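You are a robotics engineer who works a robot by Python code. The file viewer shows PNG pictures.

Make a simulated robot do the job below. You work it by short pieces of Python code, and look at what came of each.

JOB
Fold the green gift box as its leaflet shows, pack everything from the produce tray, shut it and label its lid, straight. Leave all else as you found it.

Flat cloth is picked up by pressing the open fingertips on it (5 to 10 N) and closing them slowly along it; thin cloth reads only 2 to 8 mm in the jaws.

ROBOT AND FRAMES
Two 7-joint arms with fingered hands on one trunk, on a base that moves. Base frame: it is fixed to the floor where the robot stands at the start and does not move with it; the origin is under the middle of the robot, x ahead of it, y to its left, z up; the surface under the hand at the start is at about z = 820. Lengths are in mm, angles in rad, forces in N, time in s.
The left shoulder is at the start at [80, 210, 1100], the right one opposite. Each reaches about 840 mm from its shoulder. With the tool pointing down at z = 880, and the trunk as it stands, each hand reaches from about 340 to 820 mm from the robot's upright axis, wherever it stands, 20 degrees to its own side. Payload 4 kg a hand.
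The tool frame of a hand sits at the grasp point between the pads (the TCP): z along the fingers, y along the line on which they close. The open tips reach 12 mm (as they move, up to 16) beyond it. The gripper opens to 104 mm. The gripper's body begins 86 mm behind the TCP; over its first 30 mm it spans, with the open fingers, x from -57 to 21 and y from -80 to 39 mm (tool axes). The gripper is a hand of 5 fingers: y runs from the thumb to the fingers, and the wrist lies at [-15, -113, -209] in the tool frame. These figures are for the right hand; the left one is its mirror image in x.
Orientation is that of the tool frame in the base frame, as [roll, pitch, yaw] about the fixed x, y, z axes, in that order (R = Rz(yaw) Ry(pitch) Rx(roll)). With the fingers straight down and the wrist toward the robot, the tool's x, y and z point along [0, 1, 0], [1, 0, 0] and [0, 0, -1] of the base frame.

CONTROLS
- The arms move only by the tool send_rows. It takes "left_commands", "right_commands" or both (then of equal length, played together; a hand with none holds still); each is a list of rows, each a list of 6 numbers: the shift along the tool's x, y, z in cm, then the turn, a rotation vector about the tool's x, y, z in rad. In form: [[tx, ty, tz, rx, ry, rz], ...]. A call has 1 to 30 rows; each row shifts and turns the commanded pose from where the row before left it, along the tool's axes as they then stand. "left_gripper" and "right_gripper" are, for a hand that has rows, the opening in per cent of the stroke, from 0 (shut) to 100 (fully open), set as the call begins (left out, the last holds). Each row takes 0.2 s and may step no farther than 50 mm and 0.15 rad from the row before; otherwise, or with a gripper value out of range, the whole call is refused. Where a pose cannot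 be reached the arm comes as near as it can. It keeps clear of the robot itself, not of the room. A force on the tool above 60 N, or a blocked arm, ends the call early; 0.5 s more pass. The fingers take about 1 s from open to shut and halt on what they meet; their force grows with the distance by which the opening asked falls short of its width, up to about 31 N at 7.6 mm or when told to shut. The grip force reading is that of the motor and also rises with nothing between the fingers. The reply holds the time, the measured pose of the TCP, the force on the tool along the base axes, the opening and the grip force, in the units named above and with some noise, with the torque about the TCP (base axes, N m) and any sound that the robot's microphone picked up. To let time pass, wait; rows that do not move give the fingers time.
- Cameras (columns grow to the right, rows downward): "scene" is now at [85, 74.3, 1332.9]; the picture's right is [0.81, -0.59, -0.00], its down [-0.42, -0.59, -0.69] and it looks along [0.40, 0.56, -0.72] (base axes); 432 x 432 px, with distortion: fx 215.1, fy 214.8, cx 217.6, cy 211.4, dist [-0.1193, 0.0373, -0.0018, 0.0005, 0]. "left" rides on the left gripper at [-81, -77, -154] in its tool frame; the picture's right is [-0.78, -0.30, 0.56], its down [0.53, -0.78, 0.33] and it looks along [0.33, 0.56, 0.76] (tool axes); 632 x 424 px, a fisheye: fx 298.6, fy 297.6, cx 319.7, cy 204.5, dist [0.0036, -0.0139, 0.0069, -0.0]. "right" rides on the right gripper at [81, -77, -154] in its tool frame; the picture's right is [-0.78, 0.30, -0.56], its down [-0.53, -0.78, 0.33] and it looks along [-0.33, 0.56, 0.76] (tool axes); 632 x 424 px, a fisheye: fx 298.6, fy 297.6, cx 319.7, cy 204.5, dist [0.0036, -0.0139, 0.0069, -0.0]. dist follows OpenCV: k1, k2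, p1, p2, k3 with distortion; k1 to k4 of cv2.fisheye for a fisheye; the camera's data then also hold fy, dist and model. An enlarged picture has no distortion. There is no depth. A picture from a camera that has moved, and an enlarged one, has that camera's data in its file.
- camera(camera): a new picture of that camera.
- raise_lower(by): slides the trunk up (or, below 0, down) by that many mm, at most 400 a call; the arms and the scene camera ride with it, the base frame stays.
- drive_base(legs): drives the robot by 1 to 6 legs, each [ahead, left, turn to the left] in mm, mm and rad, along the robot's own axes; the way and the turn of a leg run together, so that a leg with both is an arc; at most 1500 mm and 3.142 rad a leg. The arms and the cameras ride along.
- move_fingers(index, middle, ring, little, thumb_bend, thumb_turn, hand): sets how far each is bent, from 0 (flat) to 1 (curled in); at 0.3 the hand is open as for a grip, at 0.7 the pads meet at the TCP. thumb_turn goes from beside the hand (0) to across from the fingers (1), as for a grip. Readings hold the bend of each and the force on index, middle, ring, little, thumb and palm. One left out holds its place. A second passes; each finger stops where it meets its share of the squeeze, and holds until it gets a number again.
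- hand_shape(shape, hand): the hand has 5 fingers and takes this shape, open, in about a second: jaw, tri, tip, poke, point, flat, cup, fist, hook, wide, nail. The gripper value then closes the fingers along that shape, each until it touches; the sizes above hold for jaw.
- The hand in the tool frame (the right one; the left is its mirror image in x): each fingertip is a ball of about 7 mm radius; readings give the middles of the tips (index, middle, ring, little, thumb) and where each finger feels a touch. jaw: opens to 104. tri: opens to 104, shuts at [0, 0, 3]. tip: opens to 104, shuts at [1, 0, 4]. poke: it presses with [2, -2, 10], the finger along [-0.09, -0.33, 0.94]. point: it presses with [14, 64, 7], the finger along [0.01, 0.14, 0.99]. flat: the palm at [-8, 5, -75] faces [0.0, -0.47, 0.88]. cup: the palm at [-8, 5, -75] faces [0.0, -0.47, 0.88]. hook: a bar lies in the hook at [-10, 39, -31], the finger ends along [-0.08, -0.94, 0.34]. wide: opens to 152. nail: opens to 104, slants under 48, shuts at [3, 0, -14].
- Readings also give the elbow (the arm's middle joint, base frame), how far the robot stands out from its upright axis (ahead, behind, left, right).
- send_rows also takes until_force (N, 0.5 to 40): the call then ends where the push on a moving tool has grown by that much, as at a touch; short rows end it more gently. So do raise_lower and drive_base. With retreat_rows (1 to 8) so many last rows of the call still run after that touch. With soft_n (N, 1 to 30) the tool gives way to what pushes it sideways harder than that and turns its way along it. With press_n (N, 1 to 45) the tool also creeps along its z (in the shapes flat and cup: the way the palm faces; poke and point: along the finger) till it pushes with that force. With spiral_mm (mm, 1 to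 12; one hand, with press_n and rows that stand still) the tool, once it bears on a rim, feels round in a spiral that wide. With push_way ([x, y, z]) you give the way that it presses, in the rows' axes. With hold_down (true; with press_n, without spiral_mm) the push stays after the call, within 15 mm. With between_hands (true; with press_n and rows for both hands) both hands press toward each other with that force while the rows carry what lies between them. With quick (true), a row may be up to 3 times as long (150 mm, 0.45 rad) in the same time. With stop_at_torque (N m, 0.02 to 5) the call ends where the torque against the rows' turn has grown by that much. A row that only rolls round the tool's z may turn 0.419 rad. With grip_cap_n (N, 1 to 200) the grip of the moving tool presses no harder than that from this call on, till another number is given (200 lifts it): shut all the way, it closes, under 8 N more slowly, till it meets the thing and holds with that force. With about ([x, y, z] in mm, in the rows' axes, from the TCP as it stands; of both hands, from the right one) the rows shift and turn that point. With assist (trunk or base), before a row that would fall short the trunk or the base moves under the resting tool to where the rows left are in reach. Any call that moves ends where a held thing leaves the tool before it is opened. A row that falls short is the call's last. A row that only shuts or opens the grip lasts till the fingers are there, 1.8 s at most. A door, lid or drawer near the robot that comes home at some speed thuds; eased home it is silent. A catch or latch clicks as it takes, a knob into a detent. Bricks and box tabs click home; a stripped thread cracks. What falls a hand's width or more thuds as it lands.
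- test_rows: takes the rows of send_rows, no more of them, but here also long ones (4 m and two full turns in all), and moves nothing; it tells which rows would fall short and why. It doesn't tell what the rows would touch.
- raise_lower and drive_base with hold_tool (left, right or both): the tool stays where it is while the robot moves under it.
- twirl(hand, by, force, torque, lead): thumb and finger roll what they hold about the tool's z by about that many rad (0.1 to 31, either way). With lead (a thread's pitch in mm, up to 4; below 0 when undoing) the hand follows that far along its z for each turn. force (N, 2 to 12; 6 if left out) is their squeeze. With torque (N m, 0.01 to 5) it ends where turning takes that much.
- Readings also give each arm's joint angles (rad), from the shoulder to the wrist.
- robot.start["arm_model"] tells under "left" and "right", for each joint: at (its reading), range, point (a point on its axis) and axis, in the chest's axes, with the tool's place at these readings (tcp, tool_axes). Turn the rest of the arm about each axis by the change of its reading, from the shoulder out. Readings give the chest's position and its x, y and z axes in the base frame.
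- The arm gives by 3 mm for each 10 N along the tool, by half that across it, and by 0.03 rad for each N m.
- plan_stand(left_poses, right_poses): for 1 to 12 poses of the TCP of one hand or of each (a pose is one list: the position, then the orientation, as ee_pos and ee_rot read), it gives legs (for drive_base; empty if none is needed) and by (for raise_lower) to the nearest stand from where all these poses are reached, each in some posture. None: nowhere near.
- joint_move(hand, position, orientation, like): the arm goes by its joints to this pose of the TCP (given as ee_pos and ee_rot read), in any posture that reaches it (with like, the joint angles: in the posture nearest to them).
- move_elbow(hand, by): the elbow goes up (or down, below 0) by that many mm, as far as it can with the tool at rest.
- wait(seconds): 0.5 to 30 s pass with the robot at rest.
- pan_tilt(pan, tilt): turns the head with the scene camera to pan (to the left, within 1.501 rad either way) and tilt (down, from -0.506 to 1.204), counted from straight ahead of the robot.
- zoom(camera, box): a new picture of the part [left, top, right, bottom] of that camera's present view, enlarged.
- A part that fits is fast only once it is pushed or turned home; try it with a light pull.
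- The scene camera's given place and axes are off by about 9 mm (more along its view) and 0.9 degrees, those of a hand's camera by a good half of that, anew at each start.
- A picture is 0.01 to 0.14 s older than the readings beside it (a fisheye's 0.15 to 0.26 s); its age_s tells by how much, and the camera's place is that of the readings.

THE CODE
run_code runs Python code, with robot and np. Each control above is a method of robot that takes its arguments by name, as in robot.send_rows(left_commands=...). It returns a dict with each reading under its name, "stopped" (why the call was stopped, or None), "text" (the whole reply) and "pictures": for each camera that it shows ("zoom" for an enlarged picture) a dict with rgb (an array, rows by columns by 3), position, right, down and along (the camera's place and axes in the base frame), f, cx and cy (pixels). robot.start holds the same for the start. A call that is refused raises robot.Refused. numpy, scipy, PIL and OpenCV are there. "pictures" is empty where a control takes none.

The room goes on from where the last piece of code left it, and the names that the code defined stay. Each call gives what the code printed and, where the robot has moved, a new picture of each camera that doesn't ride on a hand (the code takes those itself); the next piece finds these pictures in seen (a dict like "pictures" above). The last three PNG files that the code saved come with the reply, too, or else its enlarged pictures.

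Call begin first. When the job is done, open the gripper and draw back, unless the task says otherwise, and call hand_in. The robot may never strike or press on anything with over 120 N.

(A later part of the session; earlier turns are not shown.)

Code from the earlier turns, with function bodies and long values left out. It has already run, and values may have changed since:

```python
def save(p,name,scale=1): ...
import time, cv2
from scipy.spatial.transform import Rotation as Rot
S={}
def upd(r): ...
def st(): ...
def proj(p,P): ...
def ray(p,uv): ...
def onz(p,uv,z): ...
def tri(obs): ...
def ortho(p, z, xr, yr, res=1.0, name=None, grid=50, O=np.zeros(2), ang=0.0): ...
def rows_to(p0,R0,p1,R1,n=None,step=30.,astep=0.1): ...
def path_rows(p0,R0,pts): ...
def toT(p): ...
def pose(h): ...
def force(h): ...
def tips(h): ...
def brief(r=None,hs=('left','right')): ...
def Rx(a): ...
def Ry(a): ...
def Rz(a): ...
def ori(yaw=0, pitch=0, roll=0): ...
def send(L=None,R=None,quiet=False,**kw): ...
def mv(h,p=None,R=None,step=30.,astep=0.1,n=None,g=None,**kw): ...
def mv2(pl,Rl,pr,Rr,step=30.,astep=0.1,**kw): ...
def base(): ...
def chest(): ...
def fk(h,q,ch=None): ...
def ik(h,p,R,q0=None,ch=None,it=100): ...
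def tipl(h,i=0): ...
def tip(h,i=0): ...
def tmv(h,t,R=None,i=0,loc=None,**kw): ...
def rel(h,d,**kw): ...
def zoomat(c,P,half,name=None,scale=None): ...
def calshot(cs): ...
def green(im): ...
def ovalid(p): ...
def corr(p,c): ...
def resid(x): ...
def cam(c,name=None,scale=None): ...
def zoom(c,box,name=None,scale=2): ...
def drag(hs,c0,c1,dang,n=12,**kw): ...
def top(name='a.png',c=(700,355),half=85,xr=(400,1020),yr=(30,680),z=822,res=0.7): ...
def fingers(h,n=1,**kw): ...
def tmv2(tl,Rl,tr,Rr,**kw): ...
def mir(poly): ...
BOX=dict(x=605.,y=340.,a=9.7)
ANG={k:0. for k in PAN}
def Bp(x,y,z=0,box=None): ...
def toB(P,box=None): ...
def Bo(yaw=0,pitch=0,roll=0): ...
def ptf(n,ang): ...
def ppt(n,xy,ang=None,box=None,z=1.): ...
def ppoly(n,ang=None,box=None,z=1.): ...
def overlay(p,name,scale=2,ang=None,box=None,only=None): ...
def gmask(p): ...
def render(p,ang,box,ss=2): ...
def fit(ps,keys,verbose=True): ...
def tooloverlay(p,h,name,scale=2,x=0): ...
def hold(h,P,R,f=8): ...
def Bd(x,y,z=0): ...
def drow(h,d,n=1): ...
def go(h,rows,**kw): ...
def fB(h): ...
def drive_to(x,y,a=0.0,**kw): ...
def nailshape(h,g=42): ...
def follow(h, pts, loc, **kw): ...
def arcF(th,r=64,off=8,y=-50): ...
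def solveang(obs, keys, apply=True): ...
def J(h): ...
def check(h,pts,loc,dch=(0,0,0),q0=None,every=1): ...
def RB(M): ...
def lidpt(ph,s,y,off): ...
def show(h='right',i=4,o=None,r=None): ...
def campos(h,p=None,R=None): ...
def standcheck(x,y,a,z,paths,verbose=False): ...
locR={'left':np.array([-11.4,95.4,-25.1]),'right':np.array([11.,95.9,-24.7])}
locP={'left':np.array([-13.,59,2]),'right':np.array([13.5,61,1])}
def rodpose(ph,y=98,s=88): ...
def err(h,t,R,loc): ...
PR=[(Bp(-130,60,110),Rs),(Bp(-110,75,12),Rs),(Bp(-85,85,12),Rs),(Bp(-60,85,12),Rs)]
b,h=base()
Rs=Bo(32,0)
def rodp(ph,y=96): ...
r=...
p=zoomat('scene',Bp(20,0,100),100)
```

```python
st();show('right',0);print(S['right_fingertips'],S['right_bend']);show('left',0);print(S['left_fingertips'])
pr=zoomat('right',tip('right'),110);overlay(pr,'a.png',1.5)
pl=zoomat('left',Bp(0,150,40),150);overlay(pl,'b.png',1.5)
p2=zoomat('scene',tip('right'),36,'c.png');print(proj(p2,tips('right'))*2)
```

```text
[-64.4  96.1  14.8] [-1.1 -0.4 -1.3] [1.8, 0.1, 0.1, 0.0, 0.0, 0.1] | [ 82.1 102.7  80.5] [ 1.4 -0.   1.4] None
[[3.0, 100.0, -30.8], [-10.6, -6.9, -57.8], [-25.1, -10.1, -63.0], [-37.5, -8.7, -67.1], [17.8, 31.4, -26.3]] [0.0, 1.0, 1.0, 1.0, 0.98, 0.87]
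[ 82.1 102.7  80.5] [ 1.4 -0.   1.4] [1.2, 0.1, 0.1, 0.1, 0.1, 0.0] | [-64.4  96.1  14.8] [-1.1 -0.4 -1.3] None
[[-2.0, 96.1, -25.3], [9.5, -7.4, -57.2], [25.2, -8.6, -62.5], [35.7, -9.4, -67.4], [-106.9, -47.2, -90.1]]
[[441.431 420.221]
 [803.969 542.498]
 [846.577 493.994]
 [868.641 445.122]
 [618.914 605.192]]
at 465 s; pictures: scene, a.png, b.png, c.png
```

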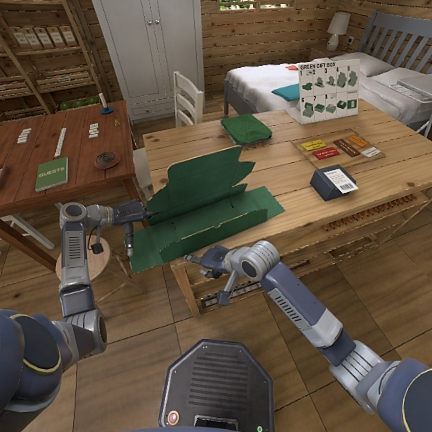

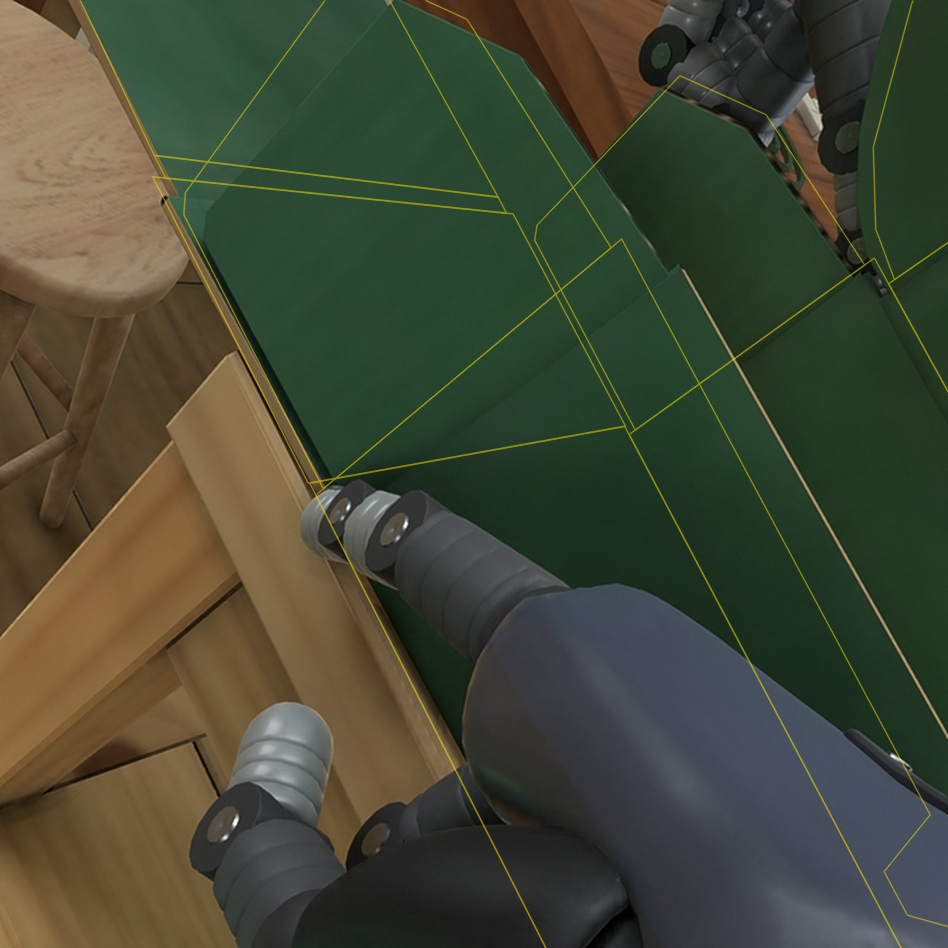

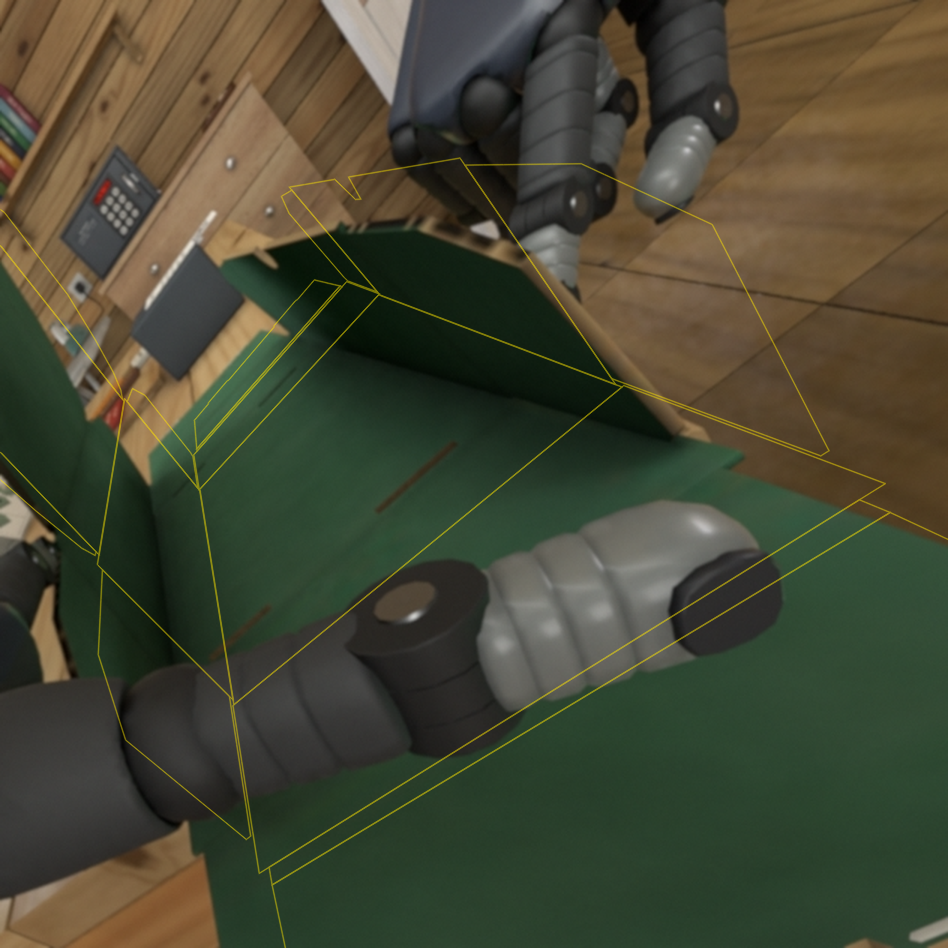

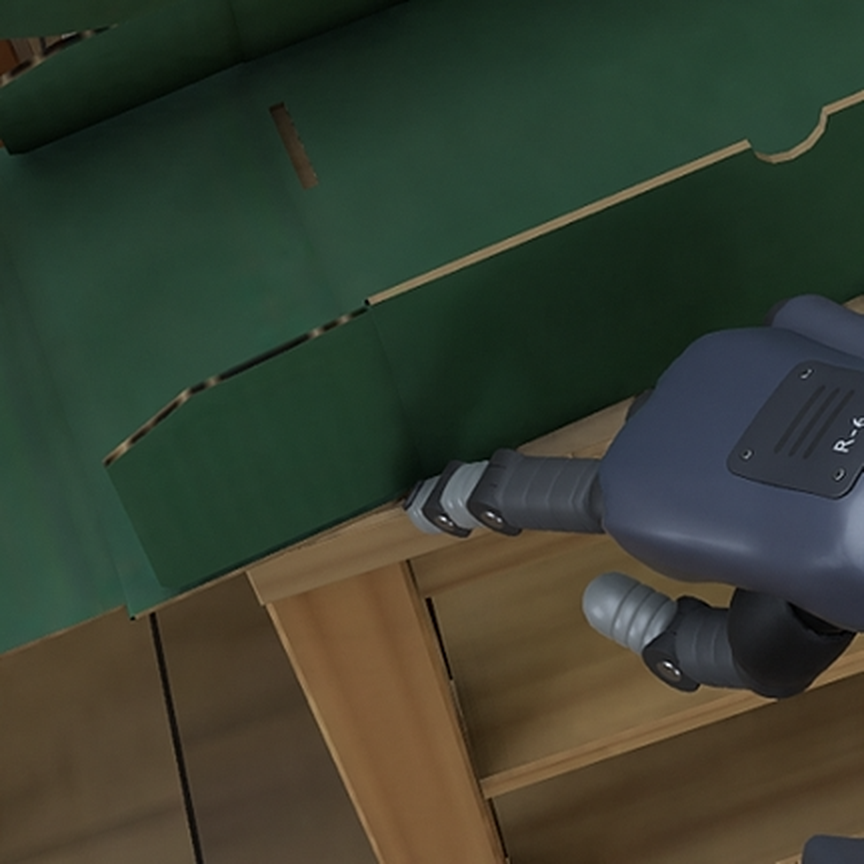

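```python
r=rel('left',Bd(60,0,-15),step=6,quiet=True);show('left',0,r=r)
st();print(S['right_fingertips'][0],S['left_fingertips'][0])
ANG['B']=65
p=zoomat('scene',Bp(20,0,100),100);fit([p],['x','y','a','B']);overlay(p,'a.png',2.5)
pr=zoomat('right',tip('right'),110);overlay(pr,'b.png',1.5)
pl=zoomat('left',Bp(0,150,40),150);overlay(pl,'c.png',1.5)
```

```text
[131.5 100.7  64. ] [-0.7  0.5 -0.5] [0.0, 0.0, 0.0, 0.1, 0.1, 0.0] | [-72.  101.   10.1] [ 1.1 -0.5  0.7] None
[11.7, 95.8, -24.3] [-11.3, 96.6, -25.0]
{'x': 532.9, 'y': 479.2, 'a': 7.0} {'B': 83.9}
at 471 s; pictures: scene, a.png, b.png, c.png
```

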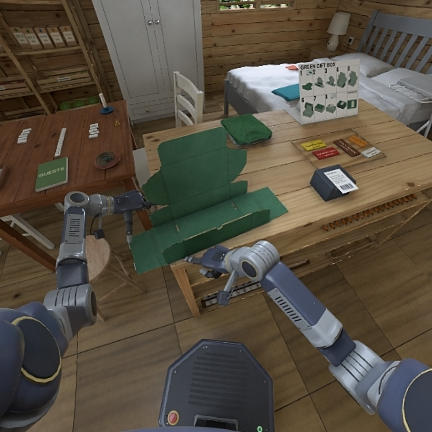

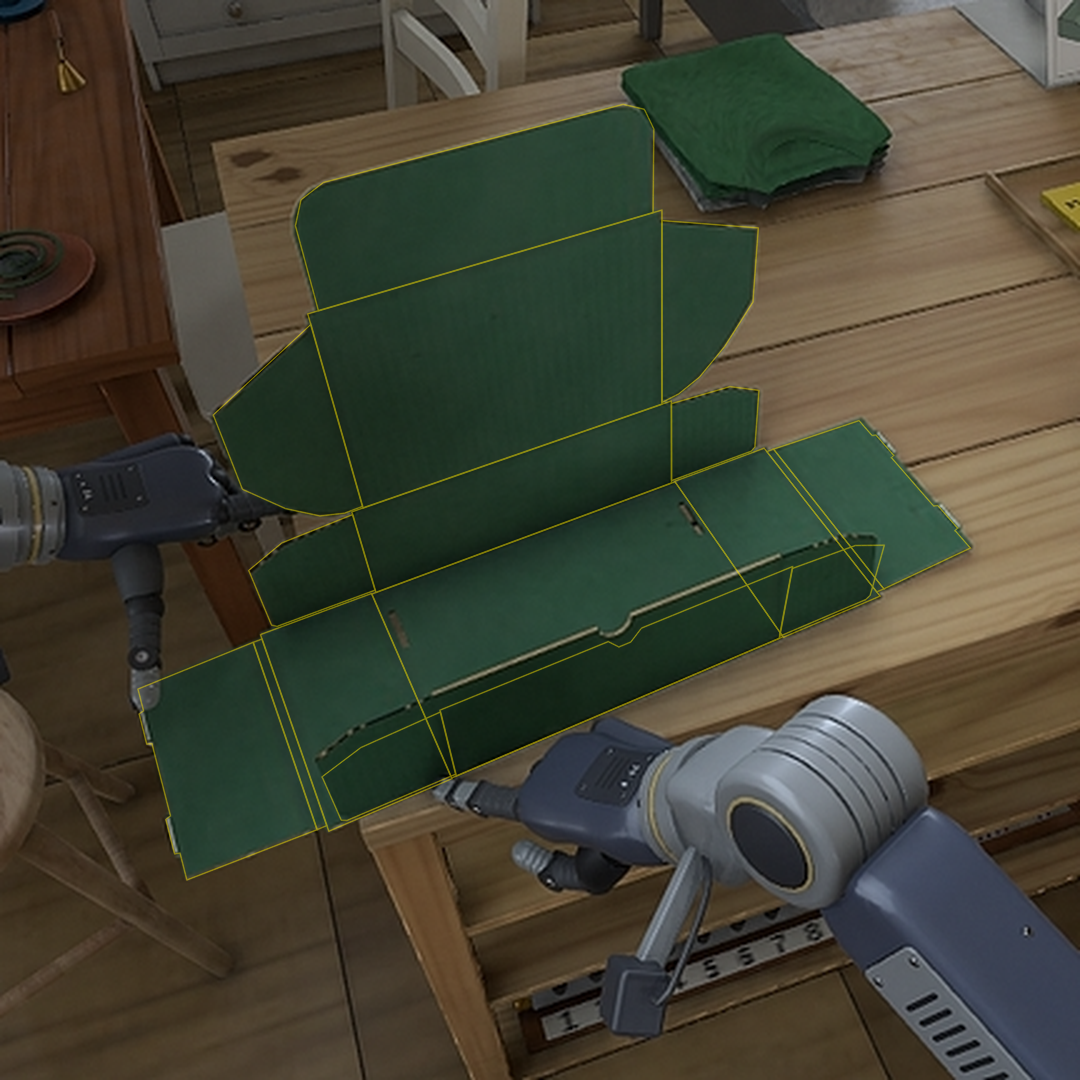

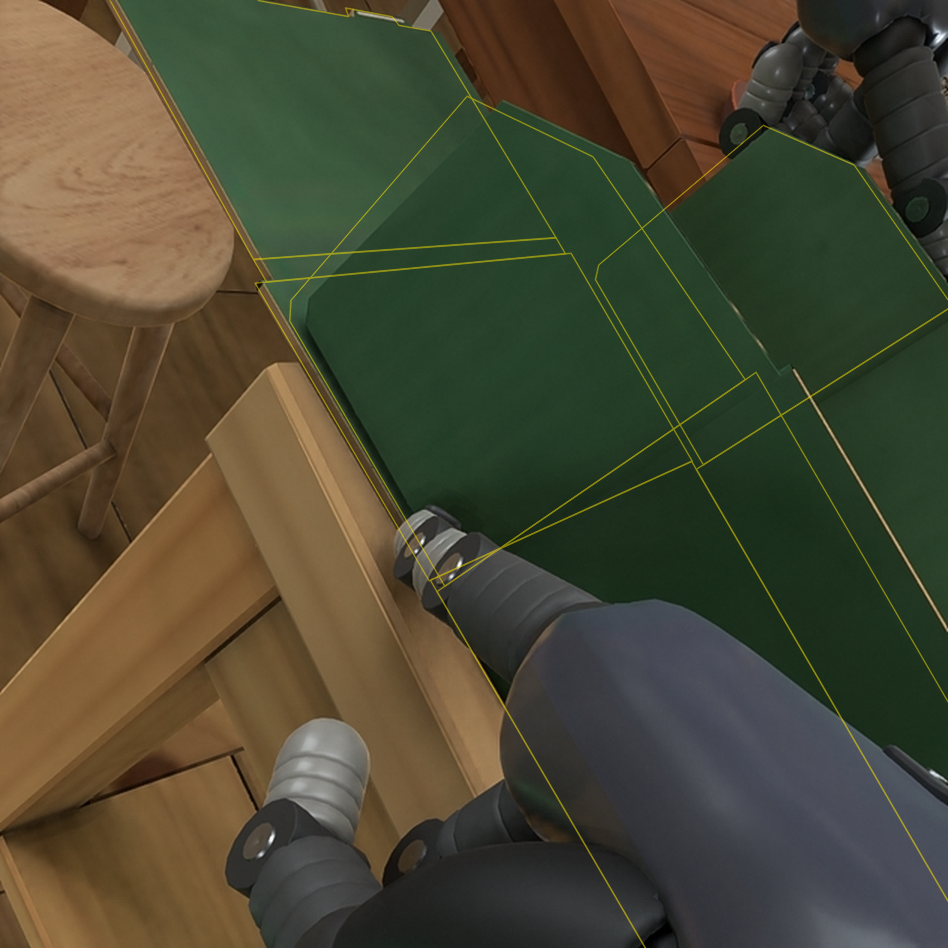

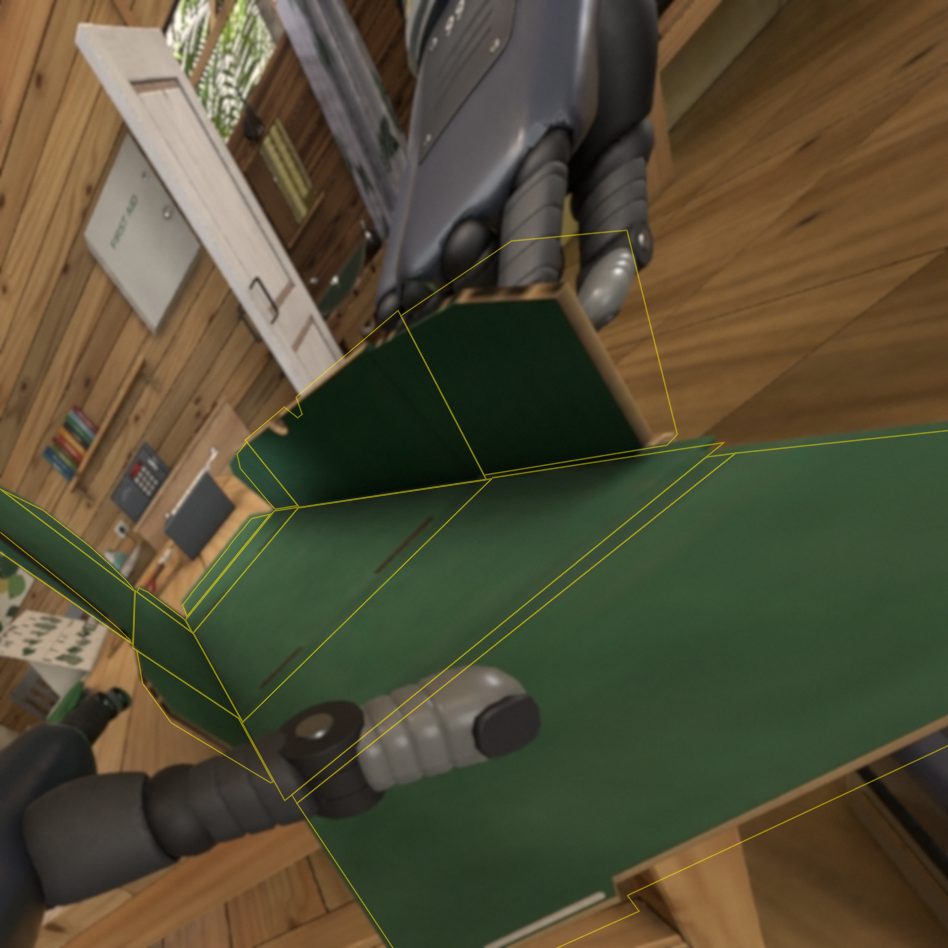

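```python
rel('left',Bd(0,110,10),quiet=True);rel('left',[0,0,90],quiet=True)
rel('right',Bd(-35,-20,5),quiet=True);rel('right',[0,-30,110],quiet=True)
upd(robot.hand_shape(shape='point',hand='left'));upd(robot.hand_shape(shape='point',hand='right'))
mv('left',Bp(-20,330,140),Bo(-50,10),quiet=True)
mv('right',Bp(-130,-230,140),Bo(45,10),quiet=True)
J('left');J('right')
ANG['F']=103
def look(keys=('x','y','a','B'),c=(10,0,100),hl=130,hr=130,hs=100,cams='slr',rep=True):
    st();ps={}
    if 's' in cams: ps['s']=zoomat('scene',Bp(*c),hs)
    if 'l' in cams: ps['l']=zoomat('left',Bp(*c),hl)
    if 'r' in cams: ps['r']=zoomat('right',Bp(*c),hr)
    if keys: fit(list(ps.values()),list(keys))
    for k,n in zip('slr','abc'):
        if k in ps: overlay(ps[k],n+'.png',2.5 if k=='s' else 1.5)
    return ps
ps=look(('x','y','a','B','lid','dL','dR'),hl=170,hr=170)
```

```text
left q [ 1.26  0.2  -0.34  2.15  0.88 -1.85 -0.77] elbow [188. 829. 925.]
right q [ 0.72  0.97 -0.85  1.18  1.47 -1.54 -1.14] elbow [  80.  189. 1040.]
{'x': 533.7, 'y': 477.7, 'a': 6.8} {'B': 84.0, 'lid': 1.6, 'dL': 17.2, 'dR': 0.3}
at 482 s; pictures: scene, a.png, b.png, c.png
```

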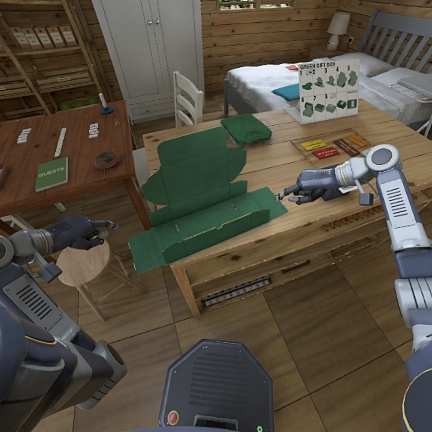

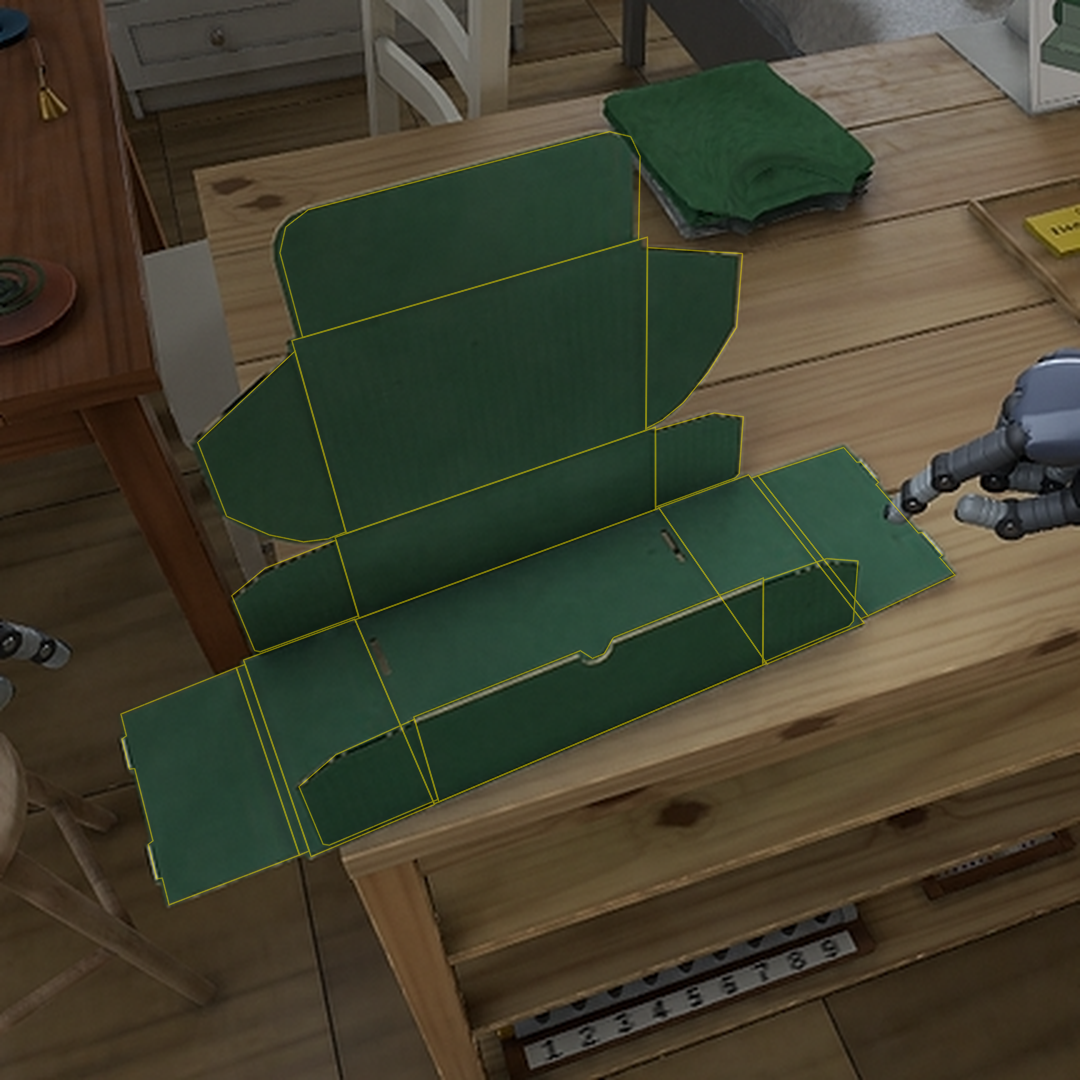

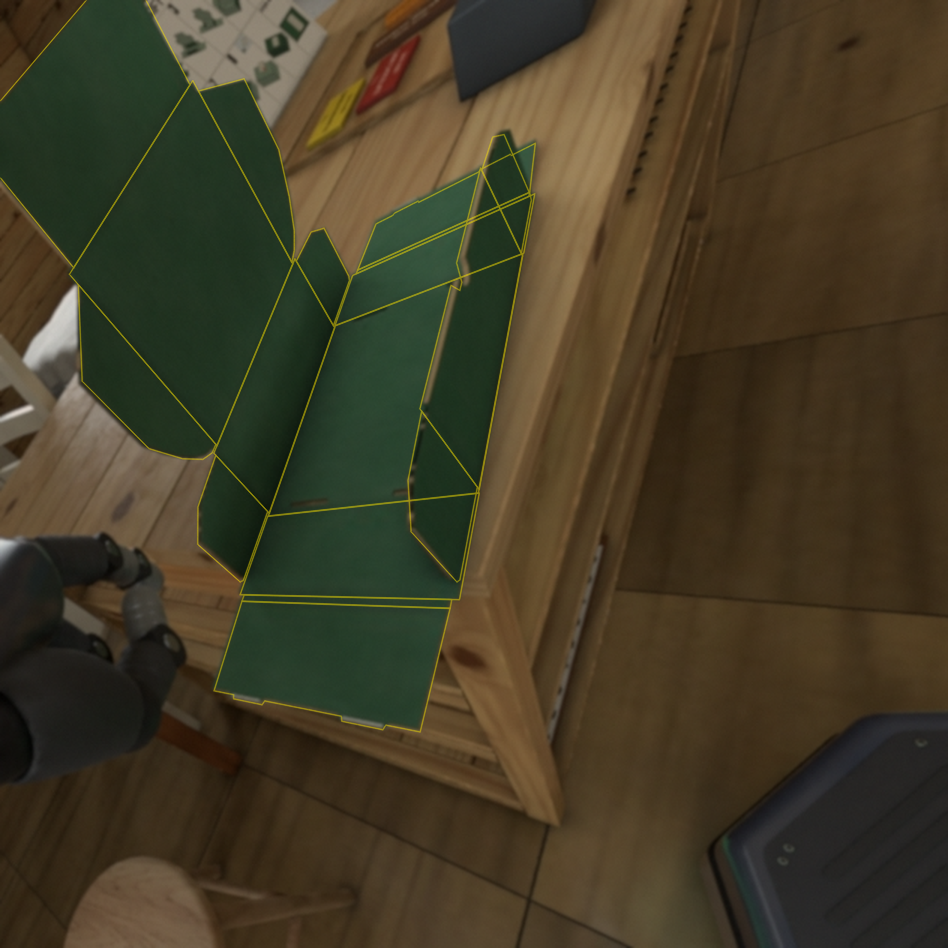

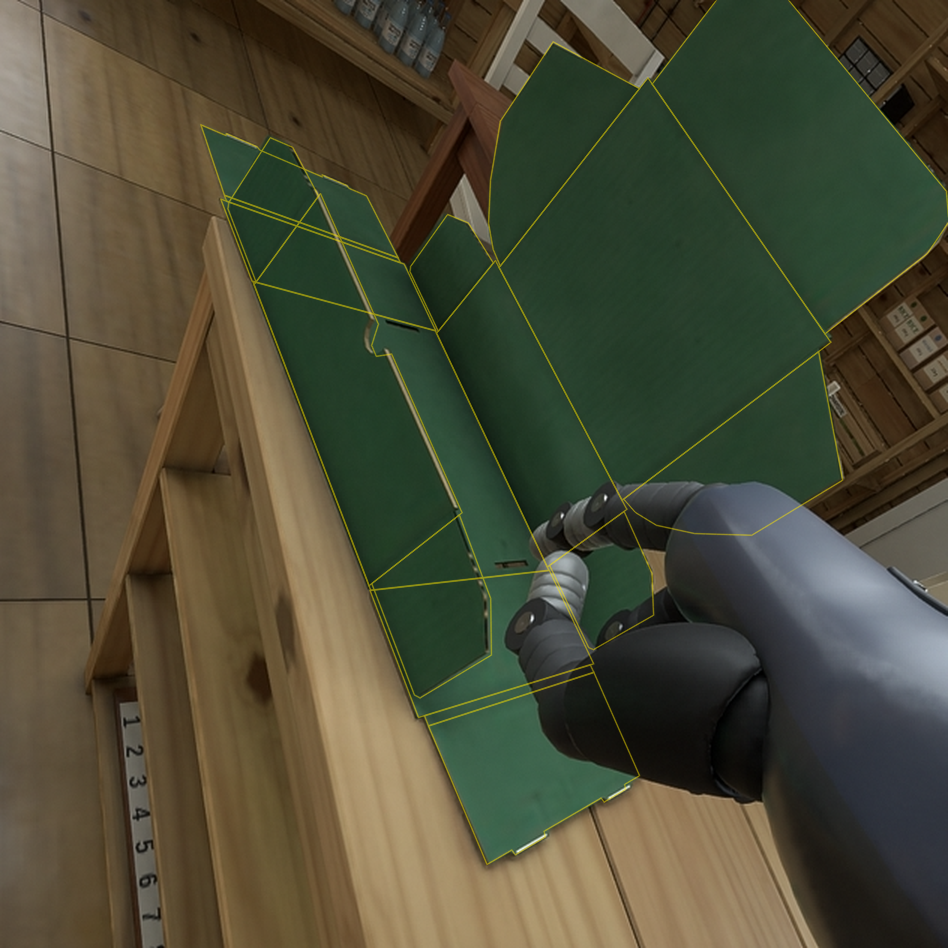

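```python
def earpt(which,th,r=60,z=45,off=8.5):
    # which: 'FL','BL','FR','BR'; th fold angle; fingertip centre on the outer face
    f=1 if which[0]=='F' else -1;s=1 if which[1]=='L' else -1;t=np.radians(th)
    w=ANG[which[0]];x0=-77.5*f+f*z*np.tan(np.radians(w-90))
    return Bp(x0+f*(r*np.sin(t)-off*np.cos(t)),s*(116.5+r*np.cos(t)+off*np.sin(t)),z)
PLe=[(earpt('FL',th),Bo(-60,0)) for th in(-5,60,130)]+[(earpt('BL',th,z=30),Bo(-65,10)) for th in(-5,60,130)]+[(Bp(-55,60,130),Bo(-80,0)),(Bp(-20,40,9),Bo(-85,-15))]
PRe=[(earpt('FR',th),Bo(60,0)) for th in(-5,60,130)]+[(earpt('BR',th,z=30),Bo(65,10)) for th in(-5,60,130)]+[(Bp(0,-40,120),Bo(85,0)),(Bp(0,-40,9),Bo(85,0))]
for x,y,a,z in[(90,470,0.1,1250),(90,470,0.1,1220),(110,440,0.1,1250),(110,480,0.0,1250)]:
    print(x,y,a,z,standcheck(x,y,a,z,[('left',PLe,locP['left']),('right',PRe,locP['right'])]))
standcheck(110,440,0.1,1250,[('left',PLe,locP['left']),('right',PRe,locP['right'])],True)
```

```text
90 470 0.1 1250 [np.float64(0.2), np.float64(0.2), np.float64(0.1), np.float64(0.08)]
90 470 0.1 1220 [np.float64(0.2), np.float64(0.13), np.float64(0.2), np.float64(0.02)]
110 440 0.1 1250 [np.float64(0.2), np.float64(0.11), np.float64(0.2), np.float64(0.1)]
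110 480 0.0 1250 [np.float64(0.2), np.float64(0.13), np.float64(0.1), np.float64(0.09)]
left err 0 0.0 [ 1.2  -0.09 -0.6   2.    0.63 -1.9  -1.41] elbow [146. 616. 953.] wrist [ 352.  797. 1076.]
left err 0 0.0 [ 1.1   0.11 -0.77  1.85  0.72 -1.72 -1.16] elbow [163. 678. 951.] wrist [ 415.  783. 1076.]
left err 0 0.0 [ 0.97  0.06 -0.88  1.9   0.62 -1.6  -0.99] elbow [158. 668. 950.] wrist [ 427.  715. 1076.]
left err 0 0.0 [ 0.9   0.53 -0.77  1.26  1.15 -1.42 -1.32] elbow [233. 781. 985.] wrist [ 522.  853. 1028.]
left err 0 0.0 [ 1.08  0.31 -0.83  1.52  1.02 -1.52 -1.3 ] elbow [185. 733. 961.] wrist [ 463.  825. 1028.]
left err 0 0.0 [ 0.99  0.22 -0.9   1.61  0.93 -1.42 -1.17] elbow [180. 709. 955.] wrist [ 468.  755. 1028.]
left err 0 0.0 [ 0.86  0.42 -0.94  1.97  1.   -1.81 -0.83] elbow [221. 757. 973.] wrist [ 449.  704. 1161.]
left err 0 0.0 [ 0.62  0.49 -1.08  1.61  0.76 -1.6  -0.89] elbow [258. 757. 982.] wrist [ 514.  630. 1078.]
right err 0 0.0 [ 0.91 -0.02 -0.32  1.95  0.68 -1.91 -1.41] elbow [190. 250. 950.] wrist [ 432.  122. 1075.]
right err 0 0.0 [ 0.8   0.14 -0.44  1.8   0.71 -1.76 -1.22] elbow [224. 215. 950.] wrist [ 490.  151. 1075.]
right err 0 0.0 [ 0.67  0.08 -0.54  1.86  0.64 -1.64 -1.05] elbow [212. 225. 950.] wrist [ 486.  220. 1075.]
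right err 0 0.0 [ 0.69  0.52 -0.44  1.18  1.03 -1.53 -1.41] elbow [317. 156. 981.] wrist [ 610.  108. 1027.]
right err 0 0.0 [ 0.79  0.3  -0.47  1.46  0.95 -1.62 -1.39] elbow [261. 185. 958.] wrist [ 547.  122. 1027.]
right err 0 0.0 [ 0.69  0.21 -0.53  1.57  0.89 -1.51 -1.26] elbow [243. 204. 953.] wrist [ 535.  191. 1027.]
right err 0 0.0 [ 0.49  0.55 -0.62  1.66  0.98 -1.81 -1.02] elbow [338. 173. 985.] wrist [ 572.  264. 1150.]
right err 0 0.0 [ 0.54  0.37 -0.69  1.46  0.86 -1.58 -1.28] elbow [292. 186. 965.] wrist [ 572.  264. 1039.]
at 482 s; pictures: none, as the robot has not moved
```

```python
def goto_stand(x,y,a,z=None):
    b,h=base();d=Rot.from_euler('z',-h).as_matrix()[:2,:2]@(np.array([x,y])-b)
    # arc leg: turn and way together
    da=a-h;d2=Rot.from_euler('z',-da/2).as_matrix()[:2,:2]@d
    r=upd(robot.drive_base(legs=[[float(d2[0]),float(d2[1]),float(da)]],hold_tool='both'));print('base',base(),r['stopped'])
    if z is not None and abs(z-S['chest position'][2])>8:
        r=upd(robot.raise_lower(by=float(z-S['chest position'][2]),hold_tool='both'));print(S['chest position'][2],r['stopped'])
    J('left');J('right')
goto_stand(95,450,0.1,1250)
upd(robot.pan_tilt(pan=0.0,tilt=0.95))
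ANG['F']=102
ps=look(('x','y','a'),cams='s')
```

```text
base (array([ 97.852, 451.577]), 0.11099999999999999) None
1230.2 None
left q [ 1.11  0.46 -0.47  1.81  1.1  -1.87 -0.97] elbow [180. 785. 952.]
right q [ 1.88  0.12 -1.05  2.22  1.08 -2.01 -1.  ] elbow [175. 230. 932.]
{'x': 532.5, 'y': 479.0, 'a': 6.9} {}
at 492 s; pictures: scene, a.png
```

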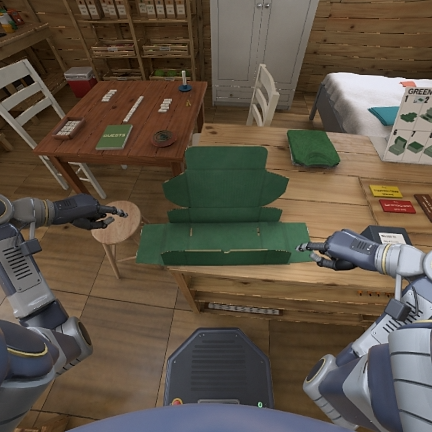

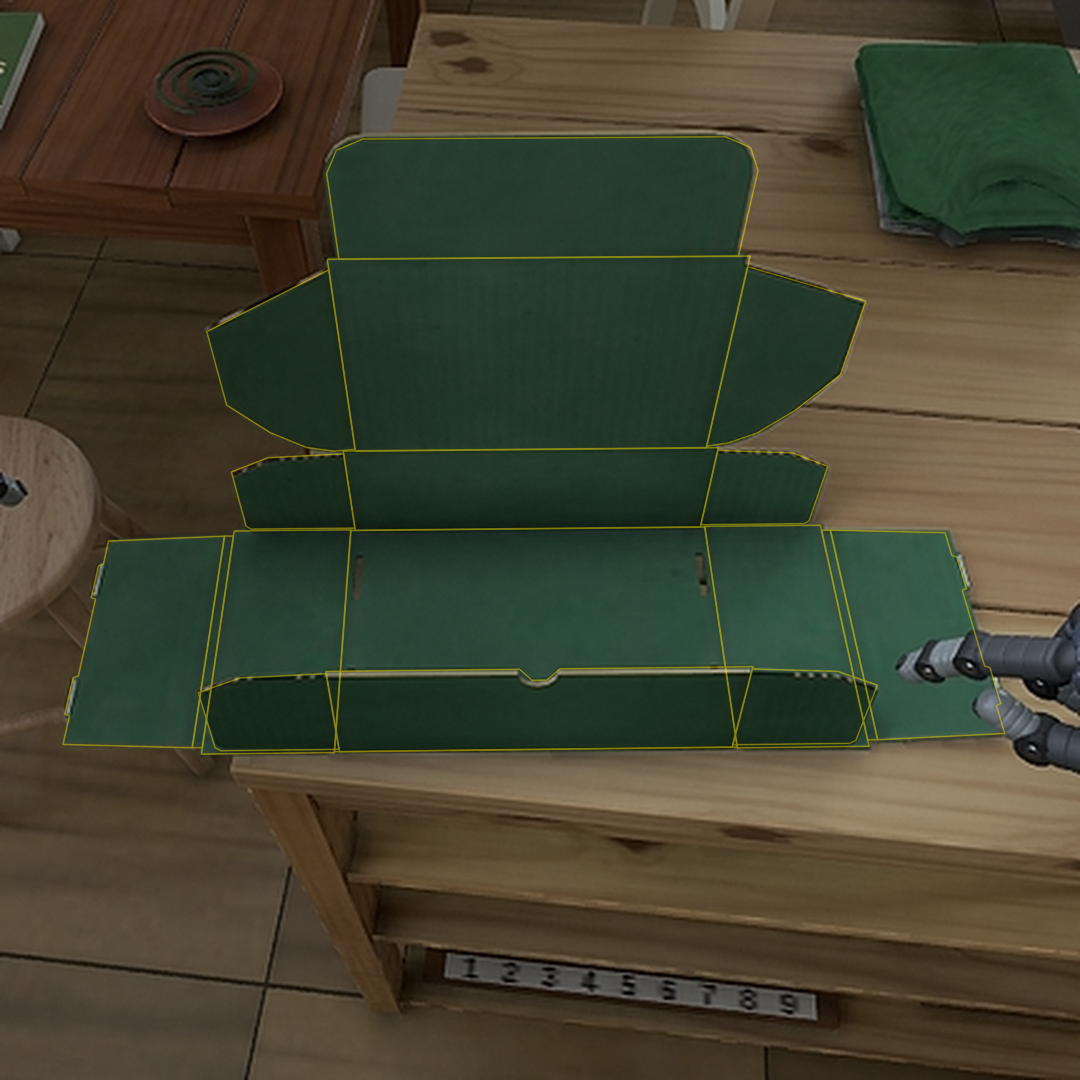

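```python
tmv('right',Bp(-20,-100,130),Bo(80,0),quiet=True);J('right')
tmv('right',Bp(-5,-40,110),Bo(85,0),quiet=True)
hold('right',Bp(-5,-40,9),Bo(85,0),12);J('right')
tmv('left',Bp(-30,60,130),Bo(-70,0),quiet=True)
tmv('left',Bp(-45,60,66),Bo(-70,0),quiet=True,until_force=3);show('left',0);J('left')
def arcFin(th,r=64,y=60,off=8.5):
    t=np.radians(th);return Bp(-77.5-r*np.cos(t)+off*np.sin(t),y,1+r*np.sin(t)+off*np.cos(t))
locP['left']=tipl('left')
for th in[95,85,75,65]:
    r=follow('left',[(arcFin(th),Bo(-70,0))],locP['left'],step=6,quiet=True);print(th,end=' ');show('left',0,r=r)
r=follow('left',[(arcFin(th),Bo(-70,0)) for th in(80,95,110)],locP['left'],step=8,quiet=True)
ANG['F']=90
ps=look((),c=(-40,0,50),hs=70,cams='sl',hl=100)
```

```text
right q [ 1.    0.76 -1.04  1.74  1.32 -1.71 -0.94] elbow [ 309.   86. 1006.]
hold right [ -3.1 -39.    6.2] [-1.4 -5.   9.8] [10.3, 0.1, 0.0, 0.1, 0.1, 0.0] None
right q [ 0.86  0.59 -1.17  1.46  1.16 -1.44 -1.19] elbow [302. 129. 978.]
[-44.3  58.9  65.8] [ 0.4 -0.2  0.3] [0.0, 0.1, 0.0, 0.0, 0.1, 0.0] | [ -3.1 -37.4   8. ] [-1.5 -2.2 10.1] None
left q [ 0.76  0.22 -0.84  1.93  0.74 -1.69 -0.87] elbow [172. 719. 935.]
95 [-64.3  60.8  65.8] [ 0.3 -0.6  1.3] [0.6, 0.1, 0.0, 0.0, 0.1, 0.1] | [ -3.2 -37.6   7.8] [-1.1 -2.3 11.4] None
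85 [-73.8  61.1  64.2] [0.6 0.  0. ] [0.7, 0.0, 0.0, 0.0, 0.1, 0.0] | [ -3.5 -37.4   8.1] [-0.2 -4.1 12.7] None
75 [-83.9  60.9  66.9] [1.4 0.6 0.2] [1.1, 0.0, 0.0, 0.0, 0.1, 0.0] | [ -3.1 -37.4   7.8] [-1.  -3.3 12.6] None
65 [-98.   58.6  63.1] [ 2.  -0.5 -0.1] [1.5, 0.0, 0.0, 0.0, 0.0, 0.1] | [ -3.3 -37.4   7.9] [-2.  -2.9 12.8] None
at 512 s; pictures: scene, a.png, b.png
```

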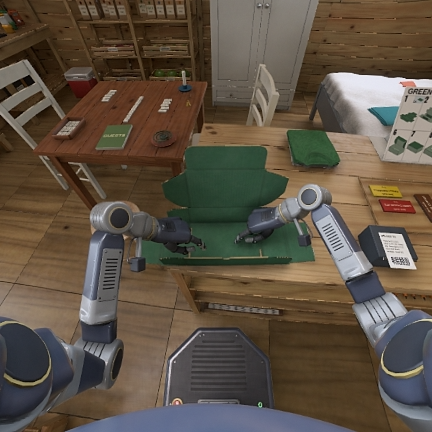

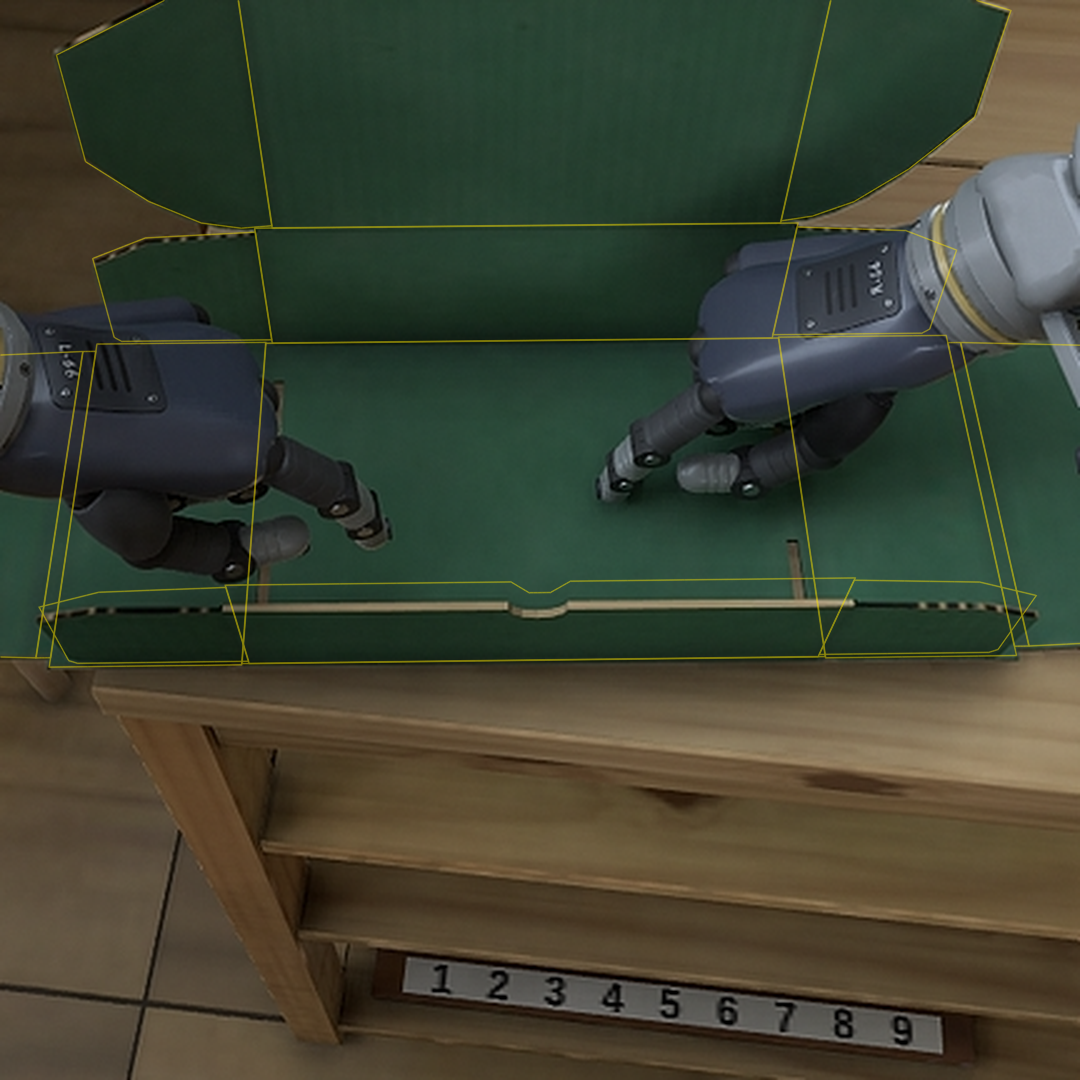

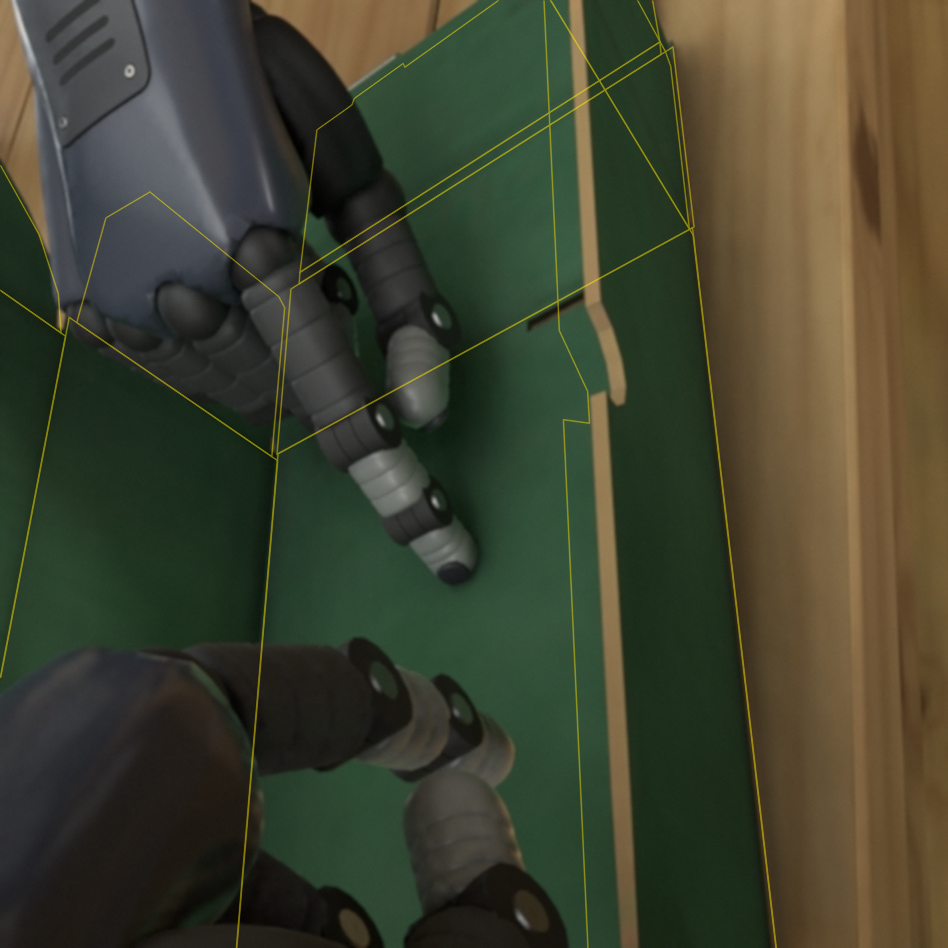

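```python
def arcFo(th,r=62,y=60,off=8.5):
    t=np.radians(th);return Bp(-77.5-r*np.cos(t)-off*np.sin(t),y,1+r*np.sin(t)-off*np.cos(t))
def edgeF(p):
    # front wall angle from its light cut edge
    im=p['rgb'].astype(np.float32);sc=cv2.GaussianBlur((im[...,0]-im[...,1])/(im.sum(-1)+20),(0,0),0.7);best=[]
    for a in np.arange(70,115,0.25):
        A=dict(ANG);A['F']=a;u=proj(p,np.array([ppt('F',(-155,y),A) for y in list(range(20,110,6))+list(range(-110,-20,6))])).astype(np.float32)
        best.append((np.median(cv2.remap(sc,u[None,:,0],u[None,:,1],cv2.INTER_LINEAR,borderValue=-1)),a))
    return max(best)
print(edgeF(ps['s']),edgeF(ps['l']))
Rl=Bo(-75,0)
r=follow('left',[(Bp(-50,60,105),Rl),(Bp(-105,60,105),Rl),(Bp(-105,60,62),Rl)],locP['left'],quiet=True)
r=follow('left',[(arcFo(th),Rl) for th in(80,90,100,108,113)],locP['left'],step=6,quiet=True);show('left',0,r=r)
r=follow('left',[(arcFo(th),Rl) for th in(100,85,72)],locP['left'],step=8,quiet=True)
ps=look((),c=(-40,0,50),hs=70,cams='s');print(edgeF(ps['s']))
```

```text
(np.float32(0.023479845), np.float64(83.25)) (np.float32(0.06789833), np.float64(84.75))
[-62.2  61.4  64.9] [-1.5  0.2  1.2] [1.6, 0.0, 0.0, 0.0, 0.1, 0.1] | [ -1.9 -36.9   7.4] [-0.9 -2.9 12.2] None
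(np.float32(0.01479515), np.float64(94.5))
at 518 s; pictures: scene, a.png
```

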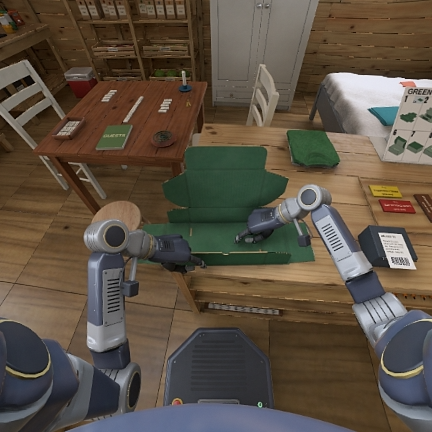

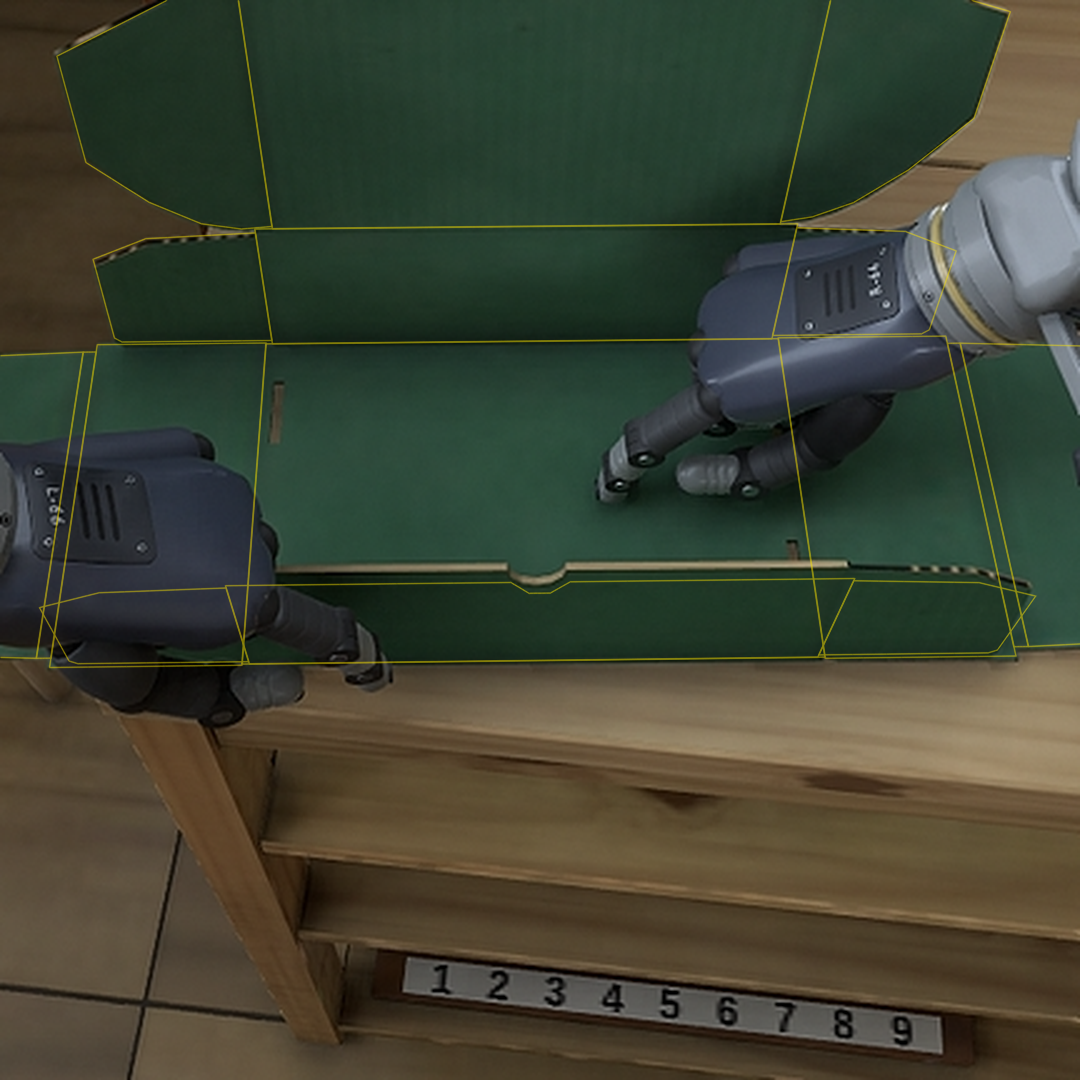

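```python
Rl=Bo(-70,0)
r=follow('left',[(Bp(-105,60,105),Rl),(Bp(-45,60,105),Rl),(Bp(-45,60,66),Rl)],locP['left'],quiet=True)
r=follow('left',[(arcFin(th),Rl) for th in(95,85,77,71)],locP['left'],step=6,quiet=True);show('left',0,r=r)
r=follow('left',[(arcFin(th),Rl) for th in(80,95,110)],locP['left'],step=8,quiet=True)
ps=look((),c=(-40,0,50),hs=70,cams='sl',hl=100);print(edgeF(ps['s']),edgeF(ps['l']))
```

```text
[-88.9  59.4  66.9] [ 2.4 -0.6 -0.9] [1.1, 0.0, 0.0, 0.0, 0.0, 0.0] | [ -2.6 -37.9   7.9] [-0.6 -2.9 12.2] None
(np.float32(0.024135787), np.float64(83.0)) (np.float32(0.06628069), np.float64(85.0))
at 525 s; pictures: scene, a.png, b.png
```

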